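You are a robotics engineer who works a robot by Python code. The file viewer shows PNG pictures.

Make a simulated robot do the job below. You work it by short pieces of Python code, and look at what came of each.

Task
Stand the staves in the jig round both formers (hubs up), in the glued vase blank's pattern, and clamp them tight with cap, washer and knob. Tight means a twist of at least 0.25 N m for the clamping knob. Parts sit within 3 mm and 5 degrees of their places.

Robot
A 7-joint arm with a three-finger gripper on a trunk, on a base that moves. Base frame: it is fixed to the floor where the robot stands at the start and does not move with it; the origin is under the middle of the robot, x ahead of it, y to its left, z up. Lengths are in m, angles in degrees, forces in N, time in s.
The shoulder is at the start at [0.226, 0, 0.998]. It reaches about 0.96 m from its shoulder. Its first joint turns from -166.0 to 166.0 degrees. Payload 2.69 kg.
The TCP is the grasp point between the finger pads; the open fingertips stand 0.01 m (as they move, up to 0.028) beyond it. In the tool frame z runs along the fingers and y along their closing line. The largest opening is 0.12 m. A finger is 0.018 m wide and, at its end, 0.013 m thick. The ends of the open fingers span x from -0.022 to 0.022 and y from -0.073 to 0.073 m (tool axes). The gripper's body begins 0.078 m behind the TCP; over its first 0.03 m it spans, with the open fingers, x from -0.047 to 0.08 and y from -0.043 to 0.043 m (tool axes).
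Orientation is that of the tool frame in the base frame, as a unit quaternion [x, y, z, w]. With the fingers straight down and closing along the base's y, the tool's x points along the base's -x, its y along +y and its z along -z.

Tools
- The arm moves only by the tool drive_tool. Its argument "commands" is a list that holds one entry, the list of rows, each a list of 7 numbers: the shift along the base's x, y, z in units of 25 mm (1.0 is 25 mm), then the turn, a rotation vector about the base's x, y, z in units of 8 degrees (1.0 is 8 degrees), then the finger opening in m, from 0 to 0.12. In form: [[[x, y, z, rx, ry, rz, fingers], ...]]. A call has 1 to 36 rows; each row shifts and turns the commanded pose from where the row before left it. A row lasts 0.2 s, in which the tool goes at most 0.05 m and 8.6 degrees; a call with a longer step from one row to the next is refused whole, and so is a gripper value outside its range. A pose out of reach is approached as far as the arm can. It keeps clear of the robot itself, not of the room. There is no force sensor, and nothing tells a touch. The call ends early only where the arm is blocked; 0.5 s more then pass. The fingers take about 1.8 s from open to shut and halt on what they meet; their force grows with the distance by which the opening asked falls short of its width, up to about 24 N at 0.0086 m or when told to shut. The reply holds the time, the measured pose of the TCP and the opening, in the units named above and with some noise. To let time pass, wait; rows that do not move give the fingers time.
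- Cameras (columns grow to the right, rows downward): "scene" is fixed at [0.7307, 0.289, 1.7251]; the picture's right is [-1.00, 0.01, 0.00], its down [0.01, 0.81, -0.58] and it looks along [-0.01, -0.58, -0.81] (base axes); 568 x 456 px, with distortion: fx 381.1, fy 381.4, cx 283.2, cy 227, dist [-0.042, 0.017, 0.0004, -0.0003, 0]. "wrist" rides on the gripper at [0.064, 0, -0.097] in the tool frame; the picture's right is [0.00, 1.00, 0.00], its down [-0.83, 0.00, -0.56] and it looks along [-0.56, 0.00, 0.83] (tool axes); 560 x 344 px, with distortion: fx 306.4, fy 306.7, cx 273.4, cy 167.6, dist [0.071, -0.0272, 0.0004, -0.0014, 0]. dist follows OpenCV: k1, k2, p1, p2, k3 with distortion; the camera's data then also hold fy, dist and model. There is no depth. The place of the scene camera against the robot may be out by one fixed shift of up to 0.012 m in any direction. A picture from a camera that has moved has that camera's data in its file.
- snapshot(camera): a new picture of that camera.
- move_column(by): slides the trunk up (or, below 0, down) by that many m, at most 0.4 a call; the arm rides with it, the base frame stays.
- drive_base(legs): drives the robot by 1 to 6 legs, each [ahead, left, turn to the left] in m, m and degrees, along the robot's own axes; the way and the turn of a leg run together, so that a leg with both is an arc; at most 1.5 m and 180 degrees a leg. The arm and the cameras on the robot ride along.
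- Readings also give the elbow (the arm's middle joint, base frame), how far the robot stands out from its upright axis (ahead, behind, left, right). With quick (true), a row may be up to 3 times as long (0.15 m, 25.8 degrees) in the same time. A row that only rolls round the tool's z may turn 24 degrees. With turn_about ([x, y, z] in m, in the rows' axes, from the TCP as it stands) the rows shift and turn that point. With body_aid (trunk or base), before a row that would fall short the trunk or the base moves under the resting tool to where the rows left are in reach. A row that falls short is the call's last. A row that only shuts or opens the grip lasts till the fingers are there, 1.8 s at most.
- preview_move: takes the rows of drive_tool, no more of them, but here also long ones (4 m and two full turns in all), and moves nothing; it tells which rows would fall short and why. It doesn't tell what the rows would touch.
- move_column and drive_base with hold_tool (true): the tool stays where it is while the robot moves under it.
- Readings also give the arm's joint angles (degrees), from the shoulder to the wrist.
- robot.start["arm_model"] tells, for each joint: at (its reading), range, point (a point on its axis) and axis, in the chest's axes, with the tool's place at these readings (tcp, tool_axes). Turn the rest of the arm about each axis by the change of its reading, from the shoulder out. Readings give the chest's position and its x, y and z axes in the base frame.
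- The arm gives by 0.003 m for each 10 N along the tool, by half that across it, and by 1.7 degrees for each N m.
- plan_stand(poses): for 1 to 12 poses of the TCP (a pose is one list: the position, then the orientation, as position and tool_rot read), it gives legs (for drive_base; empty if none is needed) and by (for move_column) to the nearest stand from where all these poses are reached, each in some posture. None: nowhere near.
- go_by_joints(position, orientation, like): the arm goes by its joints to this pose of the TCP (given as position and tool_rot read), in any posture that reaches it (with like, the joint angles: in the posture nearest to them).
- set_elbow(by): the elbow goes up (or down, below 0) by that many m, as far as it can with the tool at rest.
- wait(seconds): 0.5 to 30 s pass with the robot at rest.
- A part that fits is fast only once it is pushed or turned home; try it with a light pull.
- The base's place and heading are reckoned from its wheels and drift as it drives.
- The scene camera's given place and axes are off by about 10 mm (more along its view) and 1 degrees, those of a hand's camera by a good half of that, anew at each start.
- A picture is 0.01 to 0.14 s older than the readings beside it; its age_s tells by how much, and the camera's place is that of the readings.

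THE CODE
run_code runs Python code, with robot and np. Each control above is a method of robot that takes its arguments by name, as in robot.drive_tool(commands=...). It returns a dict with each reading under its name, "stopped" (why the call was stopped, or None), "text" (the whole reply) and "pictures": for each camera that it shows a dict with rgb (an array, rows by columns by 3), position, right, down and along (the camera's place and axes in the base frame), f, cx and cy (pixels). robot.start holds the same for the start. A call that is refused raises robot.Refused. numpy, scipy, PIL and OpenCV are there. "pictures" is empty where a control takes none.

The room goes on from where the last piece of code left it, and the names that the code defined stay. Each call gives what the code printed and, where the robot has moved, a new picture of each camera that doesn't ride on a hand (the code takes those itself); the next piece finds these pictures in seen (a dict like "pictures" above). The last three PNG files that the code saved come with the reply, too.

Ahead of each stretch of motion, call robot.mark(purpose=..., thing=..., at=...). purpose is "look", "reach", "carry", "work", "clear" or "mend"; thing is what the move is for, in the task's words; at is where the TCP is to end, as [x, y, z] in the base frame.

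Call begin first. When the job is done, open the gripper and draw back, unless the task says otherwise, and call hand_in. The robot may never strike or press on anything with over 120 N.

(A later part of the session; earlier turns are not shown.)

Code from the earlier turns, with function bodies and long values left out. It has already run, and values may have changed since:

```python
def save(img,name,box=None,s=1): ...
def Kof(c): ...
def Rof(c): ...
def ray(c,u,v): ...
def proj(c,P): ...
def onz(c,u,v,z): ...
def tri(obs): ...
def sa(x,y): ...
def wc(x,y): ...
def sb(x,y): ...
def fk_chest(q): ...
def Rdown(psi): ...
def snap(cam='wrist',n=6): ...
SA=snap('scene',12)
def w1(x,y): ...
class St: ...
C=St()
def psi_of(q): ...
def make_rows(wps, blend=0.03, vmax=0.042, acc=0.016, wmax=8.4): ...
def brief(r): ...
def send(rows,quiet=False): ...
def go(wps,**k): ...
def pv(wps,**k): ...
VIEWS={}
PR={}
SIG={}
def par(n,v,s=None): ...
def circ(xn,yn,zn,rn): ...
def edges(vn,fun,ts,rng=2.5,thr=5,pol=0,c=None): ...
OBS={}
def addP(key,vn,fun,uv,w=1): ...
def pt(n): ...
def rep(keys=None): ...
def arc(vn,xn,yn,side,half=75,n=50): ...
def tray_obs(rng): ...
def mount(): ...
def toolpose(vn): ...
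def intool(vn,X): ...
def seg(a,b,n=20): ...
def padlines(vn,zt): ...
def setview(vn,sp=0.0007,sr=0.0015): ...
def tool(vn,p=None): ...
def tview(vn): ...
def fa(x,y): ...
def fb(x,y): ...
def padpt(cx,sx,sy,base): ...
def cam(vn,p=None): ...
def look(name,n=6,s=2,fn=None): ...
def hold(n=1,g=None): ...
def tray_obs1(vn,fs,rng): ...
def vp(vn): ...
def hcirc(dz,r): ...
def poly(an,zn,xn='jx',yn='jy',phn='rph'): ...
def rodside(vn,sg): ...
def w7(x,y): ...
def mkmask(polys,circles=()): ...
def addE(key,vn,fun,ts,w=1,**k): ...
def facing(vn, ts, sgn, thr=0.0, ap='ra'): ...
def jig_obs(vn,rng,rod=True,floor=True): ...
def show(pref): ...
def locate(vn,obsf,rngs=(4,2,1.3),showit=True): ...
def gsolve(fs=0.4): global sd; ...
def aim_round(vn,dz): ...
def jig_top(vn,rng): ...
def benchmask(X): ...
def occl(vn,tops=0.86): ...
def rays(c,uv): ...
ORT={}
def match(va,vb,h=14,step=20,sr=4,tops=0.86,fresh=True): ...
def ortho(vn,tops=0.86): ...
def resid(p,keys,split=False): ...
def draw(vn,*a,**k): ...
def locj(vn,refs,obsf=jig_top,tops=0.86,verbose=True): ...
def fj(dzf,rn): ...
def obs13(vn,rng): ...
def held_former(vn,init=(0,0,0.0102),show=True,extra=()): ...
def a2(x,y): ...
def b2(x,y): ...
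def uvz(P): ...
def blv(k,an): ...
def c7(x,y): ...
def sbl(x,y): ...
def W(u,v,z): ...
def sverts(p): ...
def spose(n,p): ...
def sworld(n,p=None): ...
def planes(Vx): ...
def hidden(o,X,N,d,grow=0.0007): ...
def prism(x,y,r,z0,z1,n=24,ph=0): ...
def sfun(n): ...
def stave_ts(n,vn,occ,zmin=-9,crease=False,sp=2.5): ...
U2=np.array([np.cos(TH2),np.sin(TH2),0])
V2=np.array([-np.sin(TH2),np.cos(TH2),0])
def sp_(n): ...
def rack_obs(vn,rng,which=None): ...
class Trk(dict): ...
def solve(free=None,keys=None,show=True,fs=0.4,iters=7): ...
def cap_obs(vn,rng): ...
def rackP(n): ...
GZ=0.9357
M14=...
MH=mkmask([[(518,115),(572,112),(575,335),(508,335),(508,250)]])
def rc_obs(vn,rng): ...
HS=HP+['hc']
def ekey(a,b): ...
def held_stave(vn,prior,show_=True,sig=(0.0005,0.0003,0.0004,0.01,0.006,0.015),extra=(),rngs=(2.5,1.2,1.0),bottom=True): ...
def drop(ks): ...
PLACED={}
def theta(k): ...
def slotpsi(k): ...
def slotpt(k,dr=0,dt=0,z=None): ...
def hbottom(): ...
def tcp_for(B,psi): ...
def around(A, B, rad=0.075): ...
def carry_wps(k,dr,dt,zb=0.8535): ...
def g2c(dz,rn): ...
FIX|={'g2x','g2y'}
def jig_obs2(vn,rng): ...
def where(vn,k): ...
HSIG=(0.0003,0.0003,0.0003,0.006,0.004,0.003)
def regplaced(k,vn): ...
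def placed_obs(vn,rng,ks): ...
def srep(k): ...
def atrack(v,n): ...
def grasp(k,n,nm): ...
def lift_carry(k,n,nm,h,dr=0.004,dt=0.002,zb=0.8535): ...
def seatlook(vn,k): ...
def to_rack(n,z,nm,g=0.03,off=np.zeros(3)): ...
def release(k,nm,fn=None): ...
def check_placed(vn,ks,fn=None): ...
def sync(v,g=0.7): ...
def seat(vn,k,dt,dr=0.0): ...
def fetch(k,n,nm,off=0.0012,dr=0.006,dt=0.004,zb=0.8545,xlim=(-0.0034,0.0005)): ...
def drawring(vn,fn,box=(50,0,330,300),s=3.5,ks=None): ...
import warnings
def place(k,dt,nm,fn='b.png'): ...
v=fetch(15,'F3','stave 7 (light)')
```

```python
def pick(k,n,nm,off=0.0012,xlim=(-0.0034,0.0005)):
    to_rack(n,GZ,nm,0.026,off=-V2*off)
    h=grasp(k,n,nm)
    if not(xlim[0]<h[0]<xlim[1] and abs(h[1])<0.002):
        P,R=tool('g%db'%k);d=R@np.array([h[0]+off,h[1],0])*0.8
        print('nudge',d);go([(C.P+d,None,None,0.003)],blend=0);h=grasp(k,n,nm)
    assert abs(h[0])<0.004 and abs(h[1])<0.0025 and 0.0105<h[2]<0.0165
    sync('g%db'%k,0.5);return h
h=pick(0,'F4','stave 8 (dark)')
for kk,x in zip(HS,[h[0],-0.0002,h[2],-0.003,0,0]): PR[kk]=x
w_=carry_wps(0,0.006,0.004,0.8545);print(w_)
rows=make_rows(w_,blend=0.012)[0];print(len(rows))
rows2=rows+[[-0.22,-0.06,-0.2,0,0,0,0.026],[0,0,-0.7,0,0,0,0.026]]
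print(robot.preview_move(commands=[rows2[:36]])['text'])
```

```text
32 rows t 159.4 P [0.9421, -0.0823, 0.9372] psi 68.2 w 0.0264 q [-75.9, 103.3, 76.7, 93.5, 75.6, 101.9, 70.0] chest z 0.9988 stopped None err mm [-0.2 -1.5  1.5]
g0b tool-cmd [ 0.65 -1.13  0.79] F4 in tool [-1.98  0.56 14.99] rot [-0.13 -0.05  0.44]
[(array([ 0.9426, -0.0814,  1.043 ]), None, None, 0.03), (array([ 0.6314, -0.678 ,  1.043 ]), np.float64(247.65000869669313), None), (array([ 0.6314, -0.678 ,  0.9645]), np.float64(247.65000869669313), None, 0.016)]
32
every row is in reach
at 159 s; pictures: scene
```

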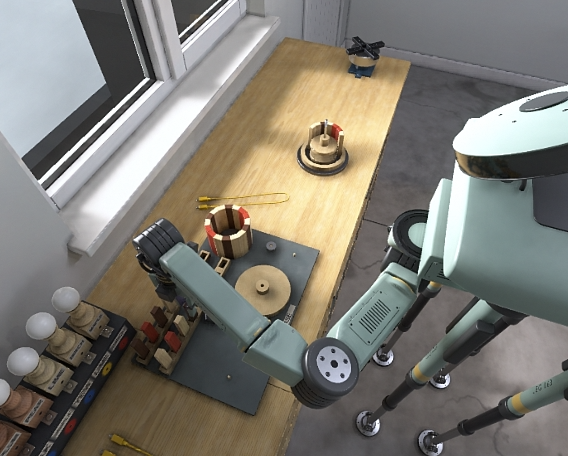

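```python
v=lift_carry(0,'F4','stave 8 (dark)',h,0.006,0.004,0.8545)
drawring(v,'a.png',(30,0,330,330),3,ks=list(PLACED))
```

```text
1 rows t 160.4 P [0.9421, -0.0823, 0.9373] psi 68.2 w 0.0145 q [-75.9, 103.3, 76.7, 93.5, 75.6, 101.9, 70.0] chest z 0.9989 stopped None err mm [-0.5 -0.9  1.2]
32 rows t 167.2 P [0.6352, -0.6764, 0.9632] psi -112.2 w 0.0145 q [7.4, 116.9, 92.9, 76.2, 63.3, 93.8, -172.6] chest z 0.9980 stopped None err mm [ 3.1  1.9 -1.3]
hx=-0.0021(0.2) hy=-0.0002(0.1) hz=0.0148(0.2) ha=-0.0029(2.3) hb=0.0008(1.7) hc=0.0005(3.0)
('Hw', 'p0aT') 22 med 0.12 mad 0.25 | ('Hn', 'p0aT') 22 med -0.01 mad 0.18 | ('Hb', 'p0aT') 9 med -0.09 mad 0.21 | ('Htf', 'p0aT') 10 med 0.08 mad 0.13 | ('Htn', 'p0aT') 7 med 0.14 mad 0.14 | 
p0a bottom dr 8.93 dt 6.27 h 21.07 | top dr 8.40 dt 6.06 | yaw 0.08 | tool-cmd [ 2.56  1.25 -1.09]
at 167 s; pictures: scene, a.png
```

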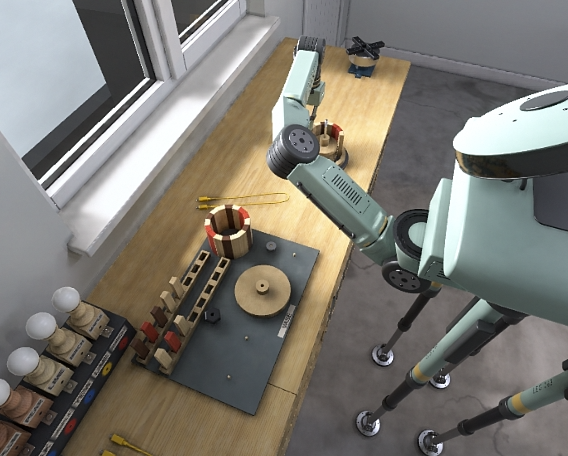

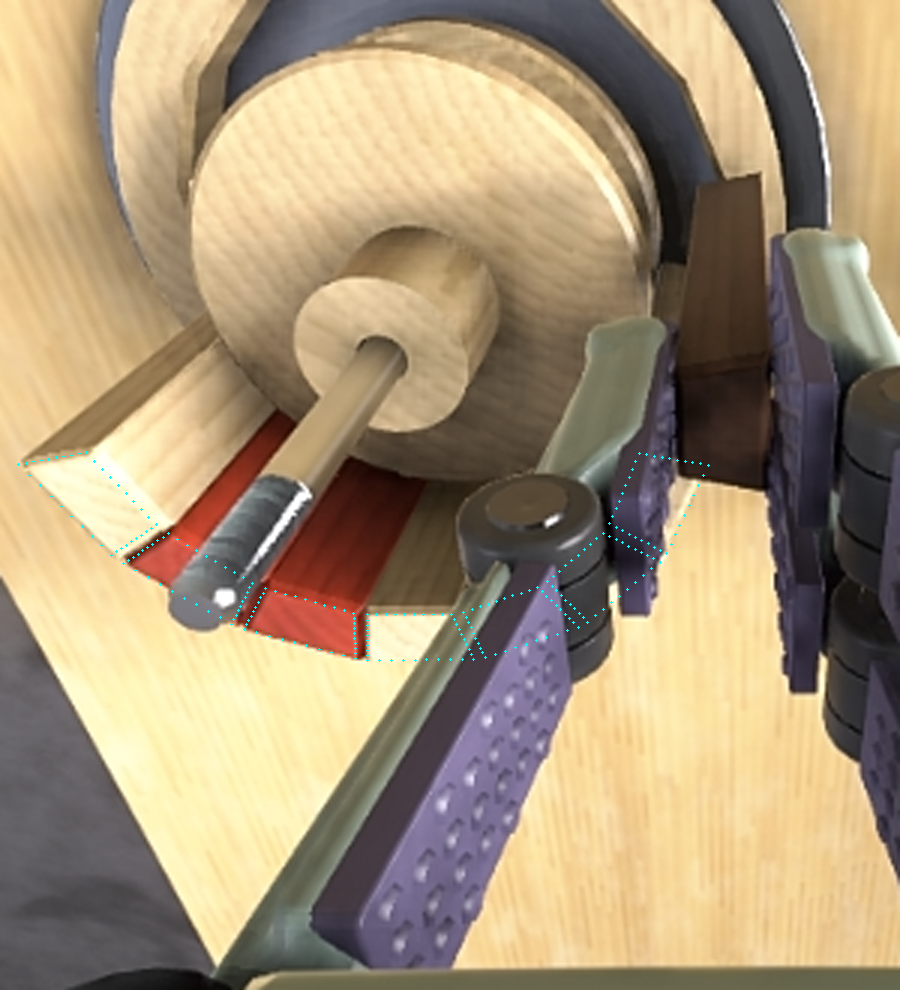

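```python
def approach(k,dr,dt,h=0.0185):
    vn='p%da'%k;B,yaw=where(vn,k);P,R=tool(vn);sync(vn,0.75)
    d=slotpt(k,dr,dt,PR['jz']+h)-B+P-C.P
    go([(C.P+d,C.psi-0.7*yaw,None,0.004)],blend=0)
    old='p%dx'%k;VIEWS[old]=VIEWS[vn];ORT[old]=ORT.get(vn)
    for q in 'xyzabc': PR[old+'.'+q]=PR[vn+'.'+q];SIG[old+'.'+q]=SIG[vn+'.'+q]
    FIX.update(vp(old));drop([q for q in OBS if q[1]==vn or q[0]=='tex'+vn]);ORT.pop(vn,None)
    if ORT[old] is None: ORT.pop(old)
    c=look(vn);c['mask']=M14|MH
    locj(vn,[old,'w1','w8'],jig_obs2,tops=0.93,verbose=False)
    drop(held_stave(vn,[PR[q] for q in HS],sig=HSIG,show_=False));return where(vn,k)
approach(0,0.0016,0.001)
```

```text
p0a bottom dr 8.93 dt 6.27 h 21.07 | top dr 8.40 dt 6.06 | yaw 0.08 | tool-cmd [ 2.56  1.25 -1.09]
3 rows t 168.1 P [0.6272, -0.679, 0.9618] psi -112.2 w 0.0145 q [8.2, 118.9, 95.5, 76.6, 60.9, 91.8, -172.6] chest z 0.9978 stopped None err mm [1.3 0.2 1. ]
p0a bottom dr 2.45 dt 1.20 h 20.08 | top dr 1.42 dt 1.03 | yaw 0.07 | tool-cmd [ 0.65 -0.05  1.51]
at 168 s; pictures: scene
```

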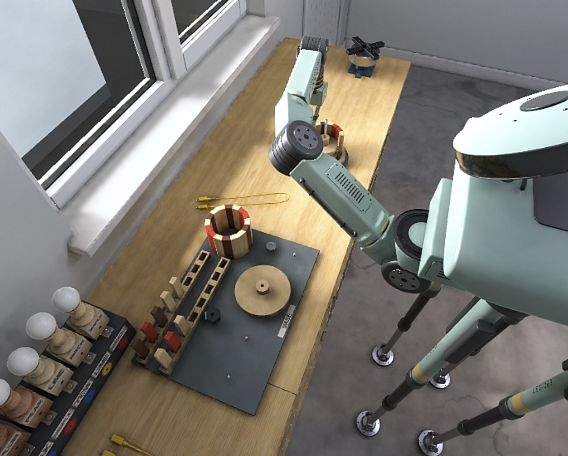

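```python
PR['ha']=-0.003
place(0,0.0,'stave 8 (dark)')
v=fetch(1,'B3','stave 9 (light)')
drawring(v,'a.png',(30,0,330,330),3,ks=list(PLACED))
```

```text
p0a bottom dr 2.06 dt 1.20 h 20.08 | top dr 1.42 dt 1.03 | yaw 0.07 | tool-cmd [ 0.65 -0.05  1.51]
4 rows t 169.3 P [0.6235, -0.6795, 0.9414] psi -112.2 w 0.0145 q [8.3, 119.5, 98.6, 78.5, 59.6, 88.4, -173.0] chest z 0.9981 stopped None err mm [-0.9  0.1 -0.8]
p0b bottom dr -0.41 dt -0.18 h 0.20 | top dr -1.75 dt -0.50 | yaw 0.06 | tool-cmd [-1.25  0.09  0.24]
1 rows t 169.8 P [0.6235, -0.6794, 0.9414] psi -112.2 w 0.0262 q [8.3, 119.5, 98.6, 78.6, 59.6, 88.4, -173.0] chest z 0.9981 stopped None err mm [-0.9  0.2 -0.8]
S0 top dr -1.03 dt 0.26, foot dr -0.79 dt 0.06, yaw -0.8, dz -0.00 ['0.24', '-0.34', '-0.02', '0.13', '0.08']
tool-cmd [-1.29  0.18  0.24]
34 rows t 176.9 P [0.9834, -0.144, 0.935] psi 68.2 w 0.0262 q [-64.5, 104.9, 80.5, 84.4, 75.8, 100.5, 68.2] chest z 0.9980 stopped None err mm [-0.5 -1.9 -0.7]
g1b tool-cmd [ 0.18 -1.3  -0.79] B3 in tool [-2.38  0.36 13.41] rot [-0.13  0.18  0.32]
1 rows t 177.9 P [0.9834, -0.144, 0.9352] psi 67.7 w 0.0141 q [-64.5, 104.8, 80.4, 84.4, 75.8, 100.6, 68.7] chest z 0.9981 stopped None err mm [-0.6 -1.2 -0.1]
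29 rows t 184.2 P [0.6356, -0.6547, 0.9631] psi -89.7 w 0.0141 q [4.8, 103.9, 75.7, 81.5, 77.5, 105.9, 158.9] chest z 0.9981 stopped None err mm [ 1.3 -0.   0.2]
hx=-0.0024(0.2) hy=-0.0002(0.1) hz=0.0135(0.2) ha=0.0003(2.1) hb=-0.0045(1.6) hc=-0.0001(3.0)
('Hw', 'p1aT') 18 med -0.12 mad 0.31 | ('Hn', 'p1aT') 22 med 0.13 mad 0.14 | ('Hb', 'p1aT') 9 med -0.01 mad 0.11 | ('Htf', 'p1aT') 10 med 0.01 mad 0.12 | ('Htn', 'p1aT') 10 med 0.06 mad 0.06 | 
p1a bottom dr 7.65 dt 3.59 h 22.45 | top dr 8.06 dt 3.95 | yaw 0.06 | tool-cmd [ 1.65 -0.01  0.51]
at 184 s; pictures: scene, b.png, a.png
```

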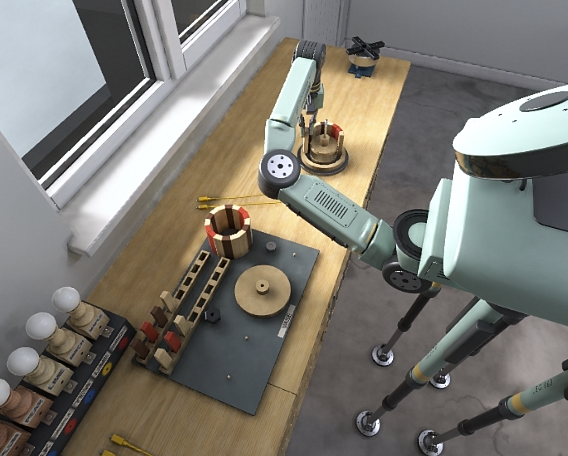

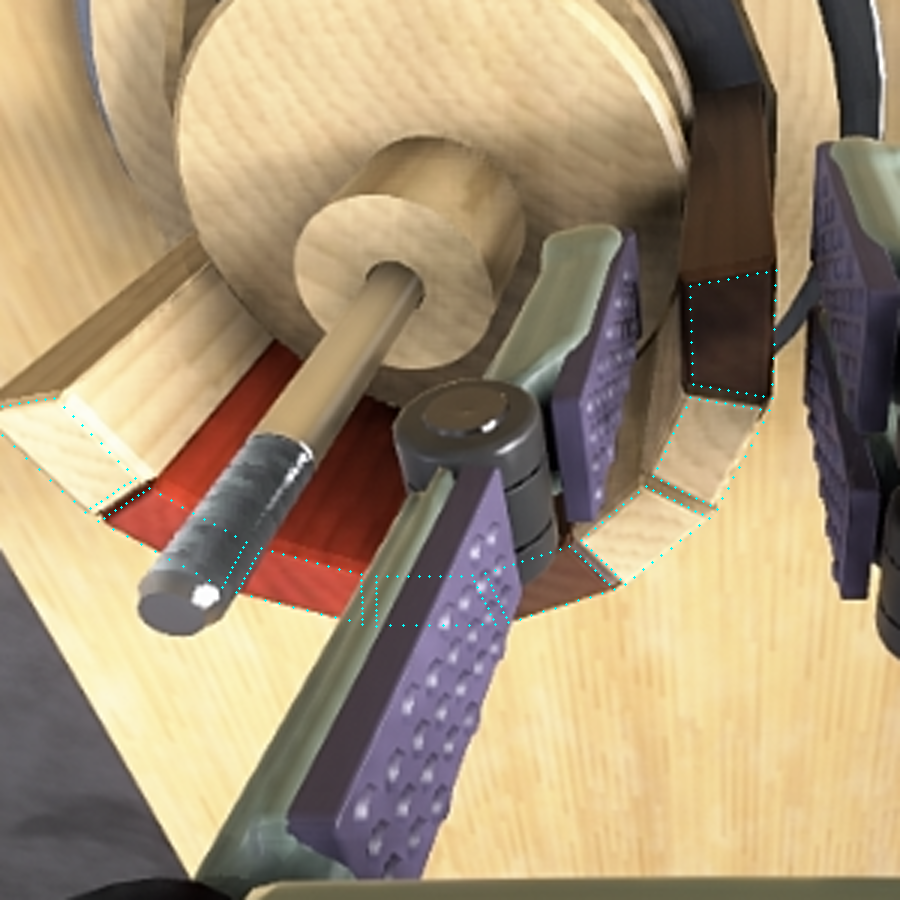

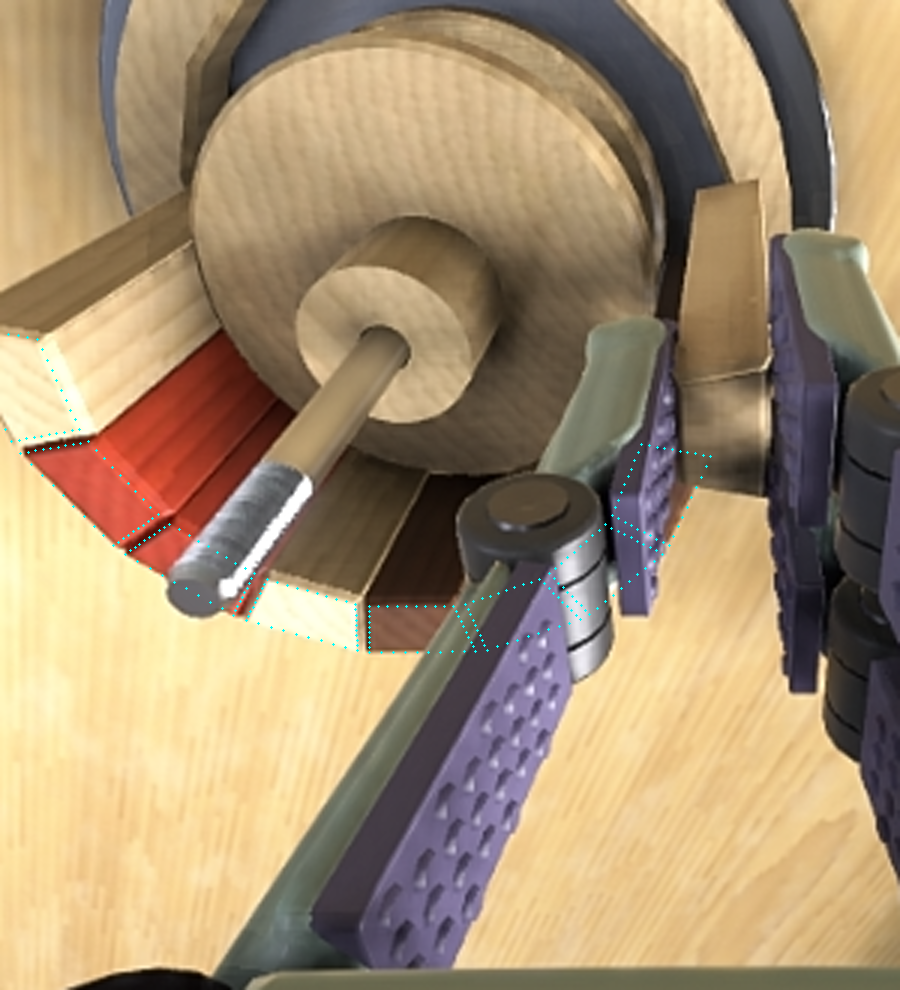

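```python
def place(k,dt,nm,fn='b.png',dr=0.0005):
    s=seat('p%da'%k,k,dt,dr)
    if s[2]>1.3 and abs(s[0])<1.6 and s[2]<3:
        go([(C.P+[0,0,-s[2]*1e-3],None,None,0.003)],blend=0);s=seatlook('p%da'%k,k)
    assert abs(s[0])<1.6 and abs(s[1]-dt*1e3)<1.5 and abs(s[2])<1.5,s
    release(k,nm,None);sync('p%dc'%k,0.5)
    if fn: drawring('p%dc'%k,fn,(0,0,330,330),3,ks=list(PLACED))
place(1,0.0,'stave 9 (light)','a.png')
v=fetch(2,'F6','stave 10 (red)')
place(2,-0.0002,'stave 10 (red)','b.png')
```

```text
p1a bottom dr 7.65 dt 3.59 h 22.45 | top dr 8.06 dt 3.95 | yaw 0.06 | tool-cmd [ 1.65 -0.01  0.51]
6 rows t 185.7 P [0.6287, -0.6579, 0.9396] psi -89.7 w 0.0141 q [5.0, 102.3, 77.1, 83.4, 78.7, 104.0, 157.5] chest z 0.9981 stopped None err mm [ 0.   0.5 -1.3]
p1b bottom dr 0.18 dt 0.35 h -0.15 | top dr 0.45 dt 0.77 | yaw 0.03 | tool-cmd [-0.33  0.46 -0.22]
1 rows t 186.5 P [0.6288, -0.6579, 0.9397] psi -89.7 w 0.0263 q [5.0, 102.3, 77.0, 83.4, 78.7, 104.0, 157.5] chest z 0.9981 stopped None err mm [ 0.1  0.5 -1.2]
S1 top dr 0.02 dt 0.74, foot dr 0.35 dt 0.50, yaw -0.0, dz -0.00 ['0.12', '-0.01', '-0.13', '-0.10', '0.01']
tool-cmd [-0.31  0.49 -0.11]
32 rows t 193.3 P [0.972, -0.0042, 0.9367] psi 68.0 w 0.0263 q [-78.1, 103.9, 79.4, 83.2, 77.1, 101.7, 83.5] chest z 0.9981 stopped None err mm [-1.3  0.7  1. ]
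g2b tool-cmd [-1.15  0.43  1.39] F6 in tool [-1.36 -1.61 15.59] rot [-0.13  0.02 -0.  ]
1 rows t 194.1 P [0.9719, -0.0041, 0.9367] psi 68.0 w 0.0141 q [-78.2, 103.9, 79.4, 83.2, 77.1, 101.7, 83.5] chest z 0.9981 stopped None err mm [-0.8  0.6  0.3]
28 rows t 200.1 P [0.6272, -0.6338, 0.9666] psi -67.0 w 0.0141 q [0.6, 109.4, 79.6, 86.7, 70.6, 101.0, 135.0] chest z 0.9970 stopped None err mm [-0.5 -0.5  1.5]
hx=-0.0015(0.2) hy=-0.0003(0.1) hz=0.0154(0.2) ha=0.0140(2.1) hb=-0.0001(1.6) hc=0.0002(2.9)
('Hw', 'p2aT') 22 med 0.12 mad 0.12 | ('Hn', 'p2aT') 22 med -0.18 mad 0.23 | ('Hb', 'p2aT') 10 med -0.01 mad 0.12 | ('Htf', 'p2aT') 10 med -0.00 mad 0.06 | ('Htn', 'p2aT') 6 med -0.01 mad 0.04 | 
p2a bottom dr 5.40 dt 4.10 h 23.79 | top dr 6.81 dt 3.84 | yaw 0.25 | tool-cmd [0.48 0.11 1.57]
p2a bottom dr 5.40 dt 4.10 h 23.79 | top dr 6.81 dt 3.84 | yaw 0.25 | tool-cmd [0.48 0.11 1.57]
6 rows t 201.6 P [0.6248, -0.6391, 0.9422] psi -67.7 w 0.0141 q [1.0, 107.6, 81.0, 88.1, 72.2, 99.0, 134.6] chest z 0.9970 stopped None err mm [-0.   0.1 -0.6]
p2b bottom dr -0.23 dt 0.57 h 0.17 | top dr 1.77 dt 0.55 | yaw -0.25 | tool-cmd [-0.13  0.98  0.11]
1 rows t 202.4 P [0.6249, -0.639, 0.9422] psi -67.4 w 0.0268 q [1.0, 107.8, 81.2, 88.3, 72.5, 99.0, 134.4] chest z 0.9970 stopped None err mm [ 0.1  0.2 -0.6]
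S2 top dr -0.11 dt 0.64, foot dr -0.27 dt 0.45, yaw -0.1, dz -0.00 ['0.25', '-0.11', '-0.05', '-0.03', '-0.56']
tool-cmd [-0.04  1.08  0.14]
at 202 s; pictures: scene, a.png, b.png
```

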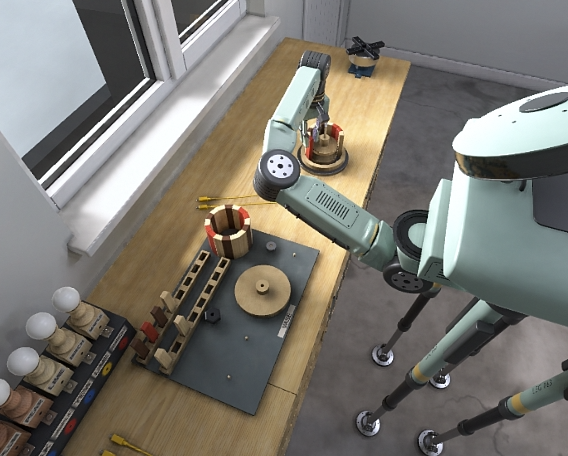

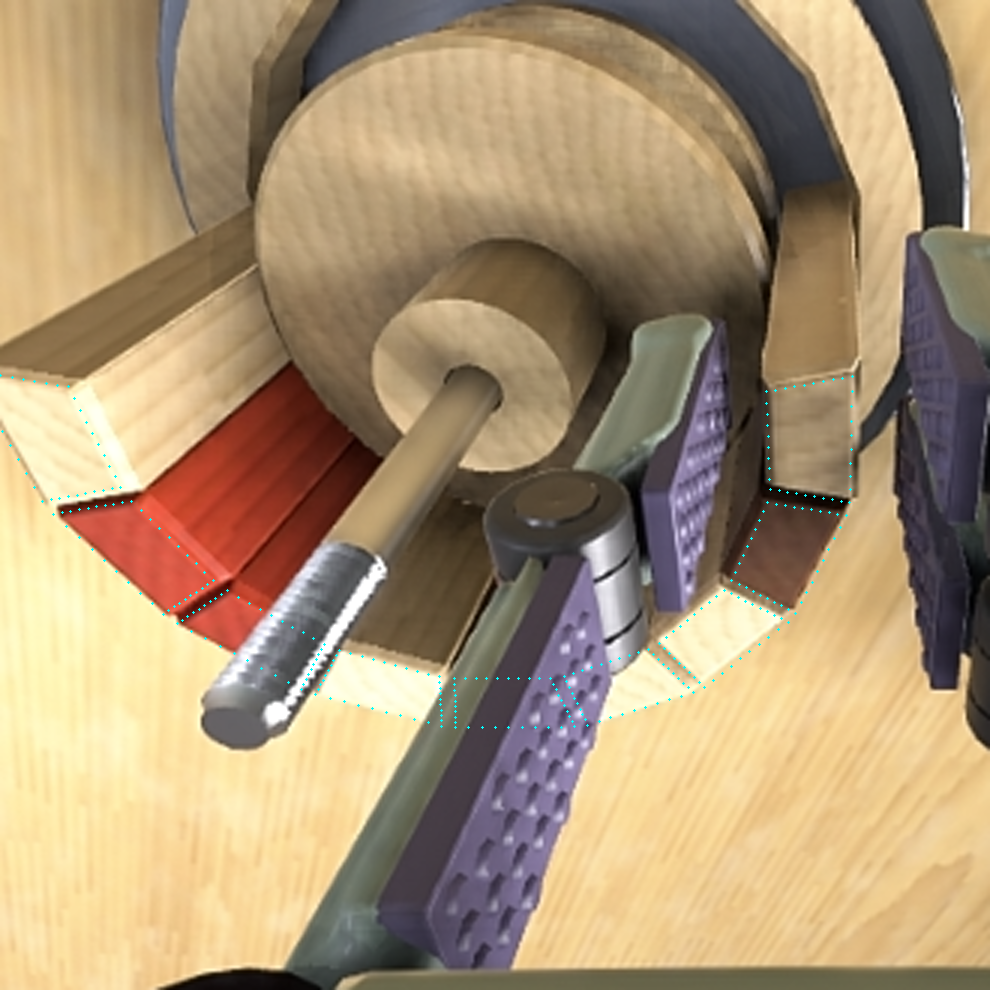

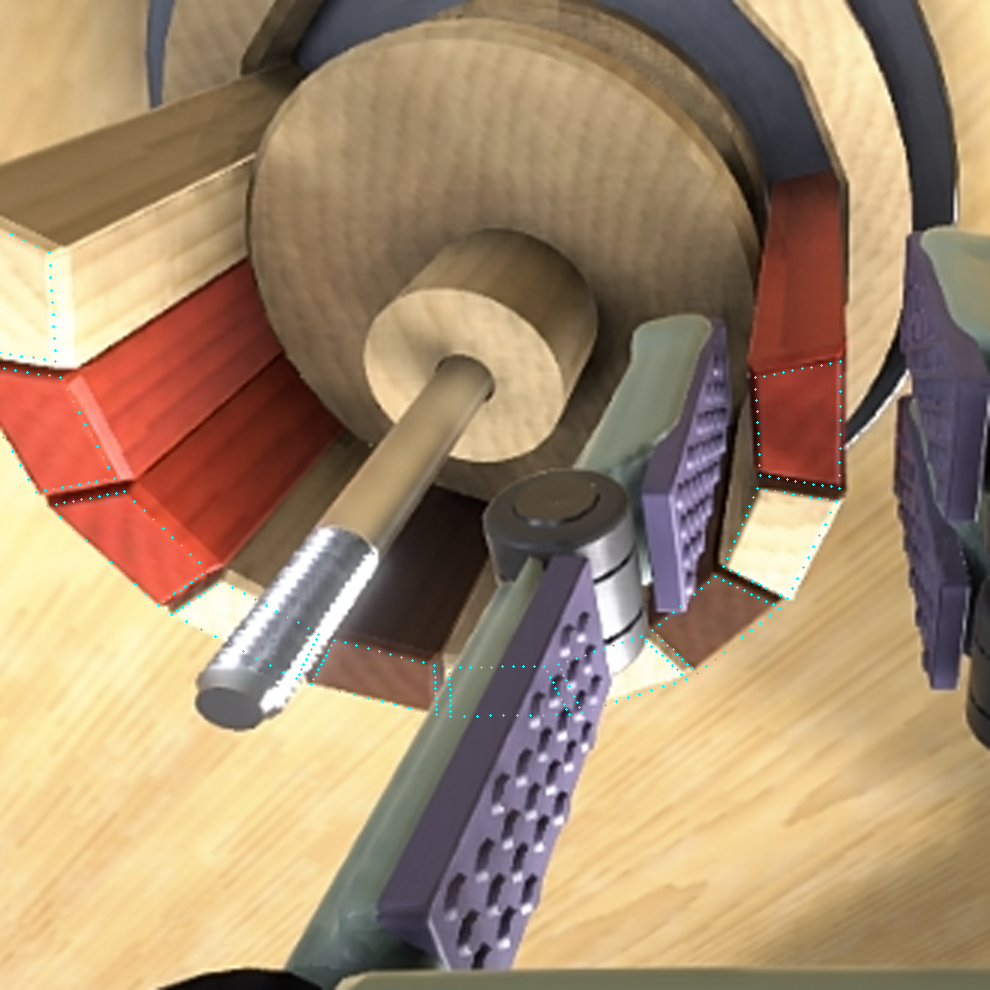

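```python
cs=cam('s0')
def uv2(P): return np.array([P@U2,P@V2,P[2]]).round(3)
for nm,uv,zs in [('box corner',(136,331),(0.82,0.85,0.88)),('box back corner',(80,297),(0.86,0.9,0.94)),('bulb1',(66,298),(0.95,1.0,1.05)),('bulb1 base',(88,318),(0.88,0.9,0.93))]:
    print(nm,[uv2(onz(cs,*uv,z)) for z in zs])
save(SA['rgb'],'a.png',(0,270,170,420),6)
save(VIEWS['g2b']['rgb'],'b.png',None,2)
```

```text
box corner [array([1.026, 0.361, 0.82 ]), array([1.011, 0.367, 0.85 ]), array([0.996, 0.374, 0.88 ])]
box back corner [array([1.189, 0.346, 0.86 ]), array([1.16 , 0.356, 0.9  ]), array([1.132, 0.365, 0.94 ])]
bulb1 [array([1.153, 0.381, 0.95 ]), array([1.115, 0.392, 1.   ]), array([1.077, 0.403, 1.05 ])]
bulb1 base [array([1.121, 0.389, 0.88 ]), array([1.108, 0.393, 0.9  ]), array([1.088, 0.398, 0.93 ])]
at 202 s; pictures: a.png, b.png
```

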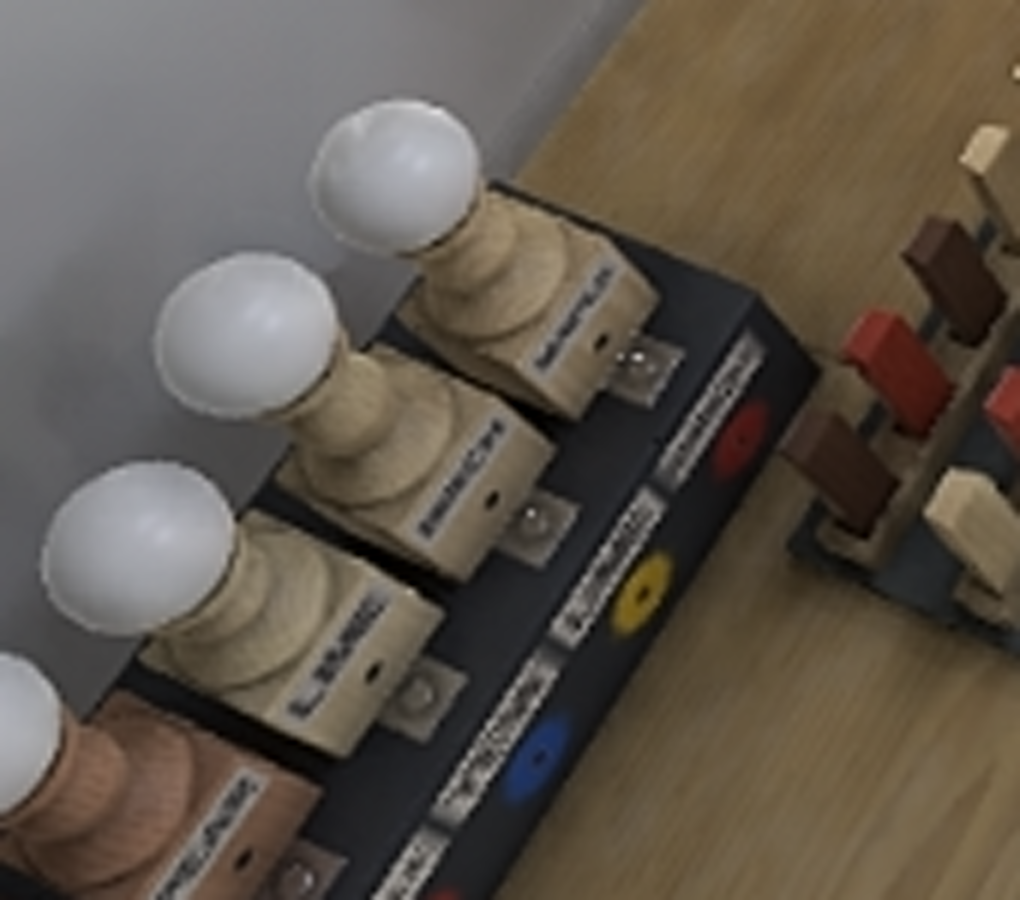

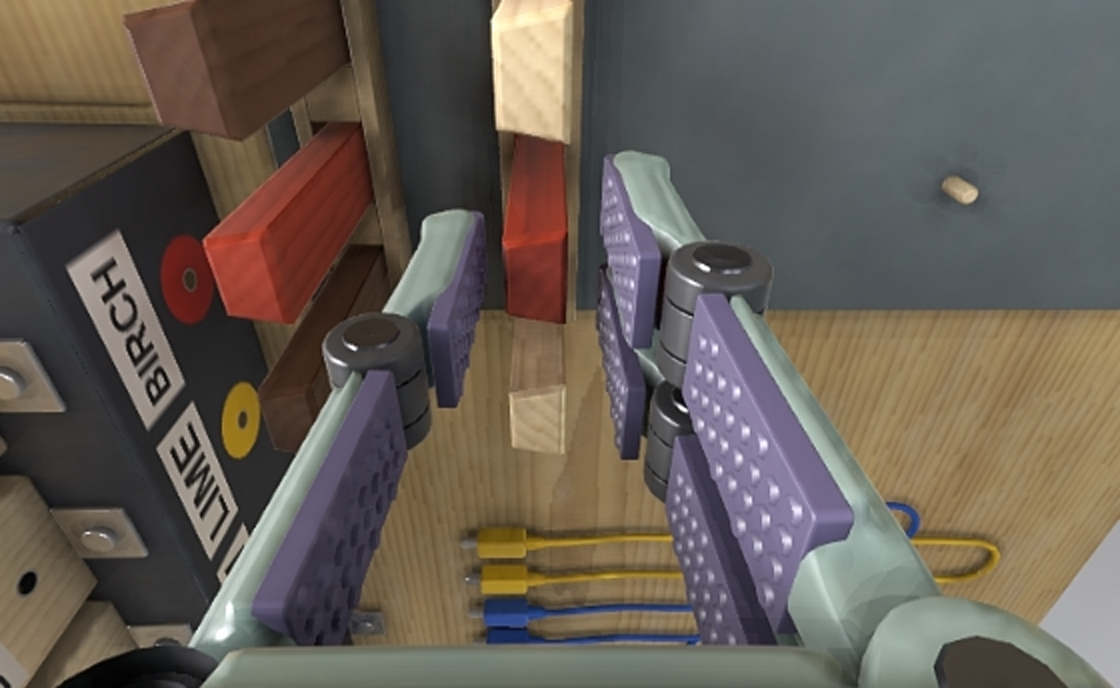

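```python
v=fetch(3,'B6','stave 11 (red)')
place(3,-0.0003,'stave 11 (red)','a.png')
v=fetch(4,'B4','stave 12 (light)')
place(4,-0.0005,'stave 12 (light)','b.png')
```

```text
31 rows t 209.1 P [1.0312, -0.0291, 0.9359] psi 67.7 w 0.0268 q [-67.2, 105.2, 84.2, 68.7, 77.6, 100.4, 87.7] chest z 0.9994 stopped None err mm [ 0.8 -0.9  0.2]
g3b tool-cmd [ 0.61  0.07 -0.26] B6 in tool [-1.11 -0.15 13.94] rot [-0.3  -0.24 -0.16]
1 rows t 209.8 P [1.0313, -0.0292, 0.9358] psi 67.7 w 0.0141 q [-67.2, 105.2, 84.2, 68.7, 77.6, 100.4, 87.7] chest z 0.9994 stopped None err mm [ 0.6 -1.   0.2]
28 rows t 215.9 P [0.6118, -0.616, 0.9641] psi -44.8 w 0.0141 q [-1.9, 112.0, 80.8, 92.2, 67.3, 97.7, 110.2] chest z 0.9967 stopped None err mm [-1.3 -0.6  0.7]
hx=-0.0015(0.2) hy=-0.0004(0.1) hz=0.0137(0.2) ha=-0.0066(2.1) hb=-0.0036(1.6) hc=0.0005(3.0)
('Hw', 'p3aT') 21 med 0.14 mad 0.26 | ('Hn', 'p3aT') 22 med -0.11 mad 0.11 | ('Hb', 'p3aT') 10 med -0.07 mad 0.13 | ('Htf', 'p3aT') 10 med 0.13 mad 0.25 | ('Htn', 'p3aT') 6 med -0.00 mad 0.07 | 
p3a bottom dr 5.76 dt 3.85 h 22.29 | top dr 4.94 dt 4.01 | yaw -0.14 | tool-cmd [-1.21 -0.72  0.05]
p3a bottom dr 5.76 dt 3.85 h 22.29 | top dr 4.94 dt 4.01 | yaw -0.14 | tool-cmd [-1.21 -0.72  0.05]
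6 rows t 217.5 P [0.6109, -0.6226, 0.9403] psi -44.8 w 0.0141 q [-1.1, 110.3, 82.7, 92.7, 69.0, 96.0, 109.8] chest z 0.9967 stopped None err mm [-0.5  0.  -0.8]
p3b bottom dr 0.30 dt 0.00 h -0.47 | top dr -0.33 dt 0.04 | yaw -0.15 | tool-cmd [-0.4   0.06 -0.52]
1 rows t 218.0 P [0.6116, -0.6225, 0.9403] psi -44.8 w 0.0266 q [-1.1, 110.3, 82.8, 92.8, 69.1, 95.9, 109.8] chest z 0.9967 stopped None err mm [ 0.2  0.1 -0.8]
S3 top dr 0.52 dt 0.35, foot dr 0.32 dt 0.20, yaw 0.1, dz -0.00 ['0.02', '-0.11', '-0.05', '-0.09', '-0.48']
tool-cmd [-0.38  0.11 -1.58]
29 rows t 224.3 P [1.0013, -0.1033, 0.9371] psi 67.8 w 0.0266 q [-66.4, 108.2, 85.4, 79.7, 72.6, 97.4, 76.0] chest z 0.9989 stopped None err mm [1.9 0.8 1.4]
g4b tool-cmd [1.6  0.49 0.37] B4 in tool [-0.14  0.76 14.57] rot [-0.13 -0.01 -0.1 ]
1 rows t 225.0 P [1.0013, -0.1033, 0.9371] psi 67.8 w 0.0142 q [-66.4, 108.2, 85.4, 79.7, 72.6, 97.4, 76.0] chest z 0.9989 stopped None err mm [1.1 0.6 1.2]
26 rows t 230.6 P [0.5945, -0.6043, 0.9615] psi -22.3 w 0.0142 q [-2.7, 111.4, 78.9, 96.4, 67.6, 97.9, 83.8] chest z 0.9970 stopped None err mm [ 0.9  0.2 -2.6]
hx=-0.0006(0.2) hy=-0.0002(0.1) hz=0.0143(0.2) ha=-0.0094(2.4) hb=-0.0000(1.7) hc=0.0006(3.0)
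('Hw', 'p4aT') 16 med 0.48 mad 0.48 | ('Hn', 'p4aT') 22 med -0.22 mad 0.23 | ('Hb', 'p4aT') 9 med 0.01 mad 0.11 | ('Htf', 'p4aT') 7 med 0.08 mad 0.17 | ('Htn', 'p4aT') 10 med -0.30 mad 0.34 | 
p4a bottom dr 7.61 dt 2.60 h 21.20 | top dr 6.77 dt 3.10 | yaw -0.03 | tool-cmd [ 0.5   0.11 -1.14]
p4a bottom dr 7.61 dt 2.60 h 21.20 | top dr 6.77 dt 3.10 | yaw -0.03 | tool-cmd [ 0.5   0.11 -1.14]
6 rows t 232.3 P [0.595, -0.613, 0.9436] psi -22.3 w 0.0142 q [-1.8, 109.8, 80.8, 96.5, 69.4, 96.2, 83.7] chest z 0.9969 stopped None err mm [ 0.5 -1.   2. ]
p4b bottom dr 0.26 dt -0.84 h 0.27 | top dr -0.43 dt -0.32 | yaw -0.09 | tool-cmd [ 0.09 -0.25  0.28]
1 rows t 233.0 P [0.5949, -0.6132, 0.944] psi -22.3 w 0.0267 q [-1.7, 109.8, 80.8, 96.4, 69.4, 96.3, 83.8] chest z 0.9970 stopped None err mm [ 0.4 -1.2  2.4]
S4 top dr -0.24 dt -0.70, foot dr -0.40 dt -0.73, yaw 0.1, dz -0.00 ['0.02', '-0.09', '-0.03', '-0.24', '-0.39']
tool-cmd [ 0.05 -0.5   0.7 ]
at 233 s; pictures: scene, a.png, b.png
```

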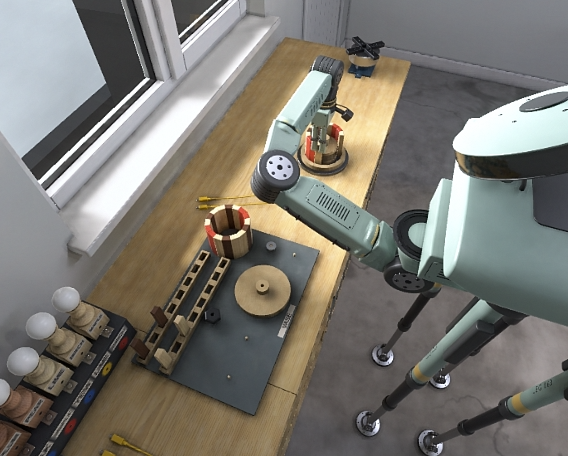

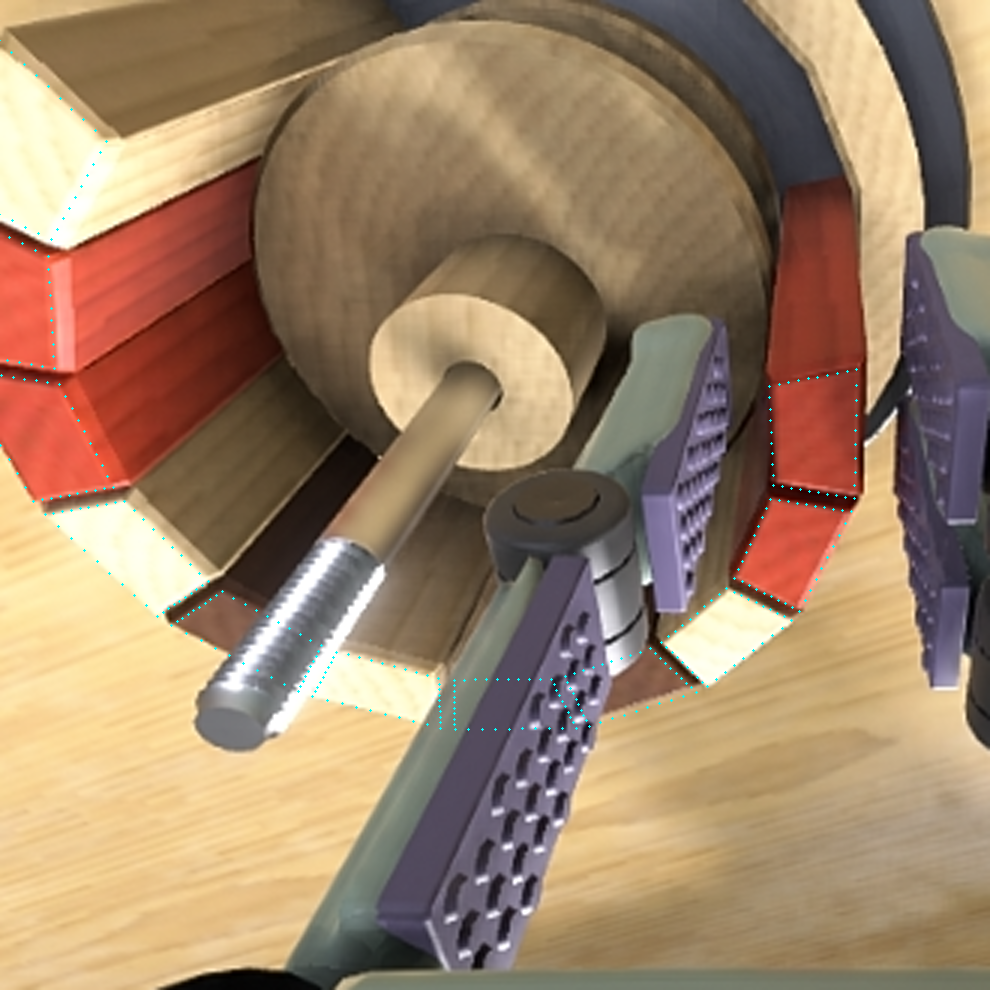

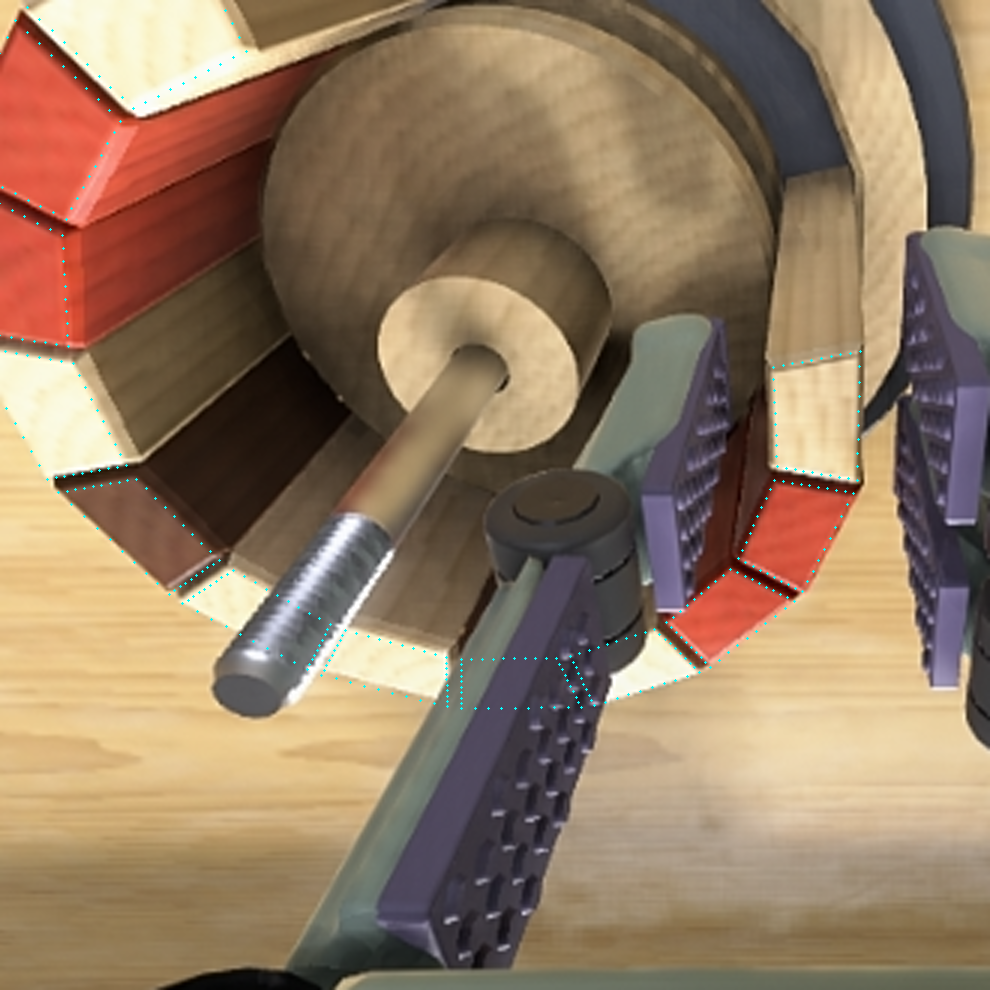

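```python
v=fetch(5,'B5','stave 13 (dark)')
place(5,-0.0007,'stave 13 (dark)','a.png')
v=fetch(6,'F5','stave 14 (light)')
place(6,-0.0008,'stave 14 (light)','b.png')
```

```text
30 rows t 239.4 P [1.0158, -0.0677, 0.9365] psi 68.0 w 0.0267 q [-66.4, 102.7, 79.5, 74.5, 80.2, 103.3, 80.7] chest z 0.9969 stopped None err mm [ 0.9 -1.5  0.8]
g5b tool-cmd [ 0.75 -0.03  0.29] B5 in tool [-1.06  0.2  14.5 ] rot [-0.06  0.16 -0.05]
1 rows t 240.2 P [1.0159, -0.0677, 0.9364] psi 68.0 w 0.0144 q [-66.4, 102.7, 79.5, 74.4, 80.2, 103.3, 80.7] chest z 0.9969 stopped None err mm [ 0.6 -1.5  0.6]
27 rows t 246.0 P [0.5669, -0.6025, 0.963] psi 0.2 w 0.0144 q [-0.9, 111.0, 78.0, 98.5, 67.2, 98.0, 57.4] chest z 0.9978 stopped None err mm [-2.6 -0.8 -1. ]
hx=-0.0013(0.2) hy=-0.0002(0.1) hz=0.0144(0.2) ha=0.0008(2.1) hb=-0.0005(1.8) hc=0.0002(3.0)
('Hw', 'p5aT') 22 med 0.13 mad 0.25 | ('Hn', 'p5aT') 22 med -0.11 mad 0.11 | ('Hb', 'p5aT') 8 med -0.08 mad 0.14 | ('Htf', 'p5aT') 10 med -0.13 mad 0.25 | ('Htn', 'p5aT') 8 med -0.57 mad 0.57 | 
p5a bottom dr 5.82 dt 6.15 h 21.02 | top dr 5.73 dt 6.09 | yaw -0.03 | tool-cmd [-2.37 -0.82 -1.12]
p5a bottom dr 5.82 dt 6.15 h 21.02 | top dr 5.73 dt 6.09 | yaw -0.03 | tool-cmd [-2.37 -0.82 -1.12]
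6 rows t 247.6 P [0.5765, -0.6083, 0.9411] psi 0.1 w 0.0144 q [-1.0, 109.2, 79.9, 98.7, 69.2, 96.5, 58.3] chest z 0.9978 stopped None err mm [ 2.5 -0.5 -0.7]
p5b bottom dr 0.02 dt -1.84 h -0.45 | top dr 0.24 dt -2.47 | yaw -0.05 | tool-cmd [ 1.55 -0.01 -0.5 ]
1 rows t 248.4 P [0.5765, -0.6083, 0.941] psi 0.1 w 0.0263 q [-1.0, 109.2, 79.9, 98.7, 69.2, 96.4, 58.3] chest z 0.9978 stopped None err mm [ 2.5 -0.5 -0.8]
S5 top dr 0.10 dt -1.46, foot dr -0.06 dt -1.50, yaw 0.7, dz -0.00 ['-0.03', '-0.03', '-0.00', '-0.17', '-0.22']
tool-cmd [ 1.55 -0.01 -0.58]
30 rows t 254.9 P [0.9602, -0.0432, 0.9369] psi 67.7 w 0.0263 q [-77.0, 104.1, 78.8, 88.0, 75.8, 101.4, 77.4] chest z 0.9978 stopped None err mm [ 2.4 -0.3  1.2]
g6b tool-cmd [ 2.19 -0.77  0.43] F5 in tool [-1.39  1.87 14.63] rot [-0.17  0.28 -0.15]
1 rows t 255.6 P [0.9602, -0.0431, 0.9368] psi 67.7 w 0.0142 q [-77.0, 104.1, 78.8, 88.1, 75.8, 101.4, 77.4] chest z 0.9978 stopped None err mm [1.3 0.2 0.9]
27 rows t 261.4 P [0.5481, -0.6084, 0.9639] psi 22.6 w 0.0142 q [1.4, 111.5, 78.0, 98.4, 66.9, 97.8, 32.6] chest z 0.9974 stopped None err mm [ 1.3 -0.1 -0.2]
hx=-0.0012(0.2) hy=-0.0001(0.1) hz=0.0147(0.2) ha=-0.0122(2.6) hb=-0.0055(1.7) hc=0.0004(3.0)
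('Hw', 'p6aT') 18 med 0.70 mad 0.70 | ('Hn', 'p6aT') 22 med -0.25 mad 0.27 | ('Hb', 'p6aT') 10 med -0.12 mad 0.12 | ('Htf', 'p6aT') 6 med -0.09 mad 0.13 | ('Htn', 'p6aT') 9 med 0.09 mad 0.32 | 
p6a bottom dr 7.76 dt 3.32 h 22.37 | top dr 6.67 dt 3.67 | yaw -0.10 | tool-cmd [0.48 0.35 0.45]
p6a bottom dr 7.76 dt 3.32 h 22.37 | top dr 6.67 dt 3.67 | yaw -0.10 | tool-cmd [0.48 0.35 0.45]
6 rows t 262.9 P [0.5552, -0.6126, 0.9417] psi 22.6 w 0.0142 q [1.2, 109.8, 79.9, 99.1, 68.8, 96.1, 33.1] chest z 0.9974 stopped None err mm [ 1.3  0.1 -0.4]
p6b bottom dr 0.41 dt -1.01 h 0.37 | top dr 0.29 dt -1.01 | yaw -0.11 | tool-cmd [-0.29  0.87 -0.04]
1 rows t 263.7 P [0.5552, -0.6125, 0.9417] psi 22.6 w 0.0263 q [1.2, 109.8, 79.9, 99.1, 68.8, 96.1, 33.1] chest z 0.9974 stopped None err mm [ 1.3  0.2 -0.4]
S6 top dr 0.14 dt -0.53, foot dr 0.10 dt -0.81, yaw -0.3, dz -0.00 ['0.10', '-0.15', '-0.11', '-0.00']
tool-cmd [-0.31  0.88 -0.07]
at 264 s; pictures: scene, a.png, b.png
```

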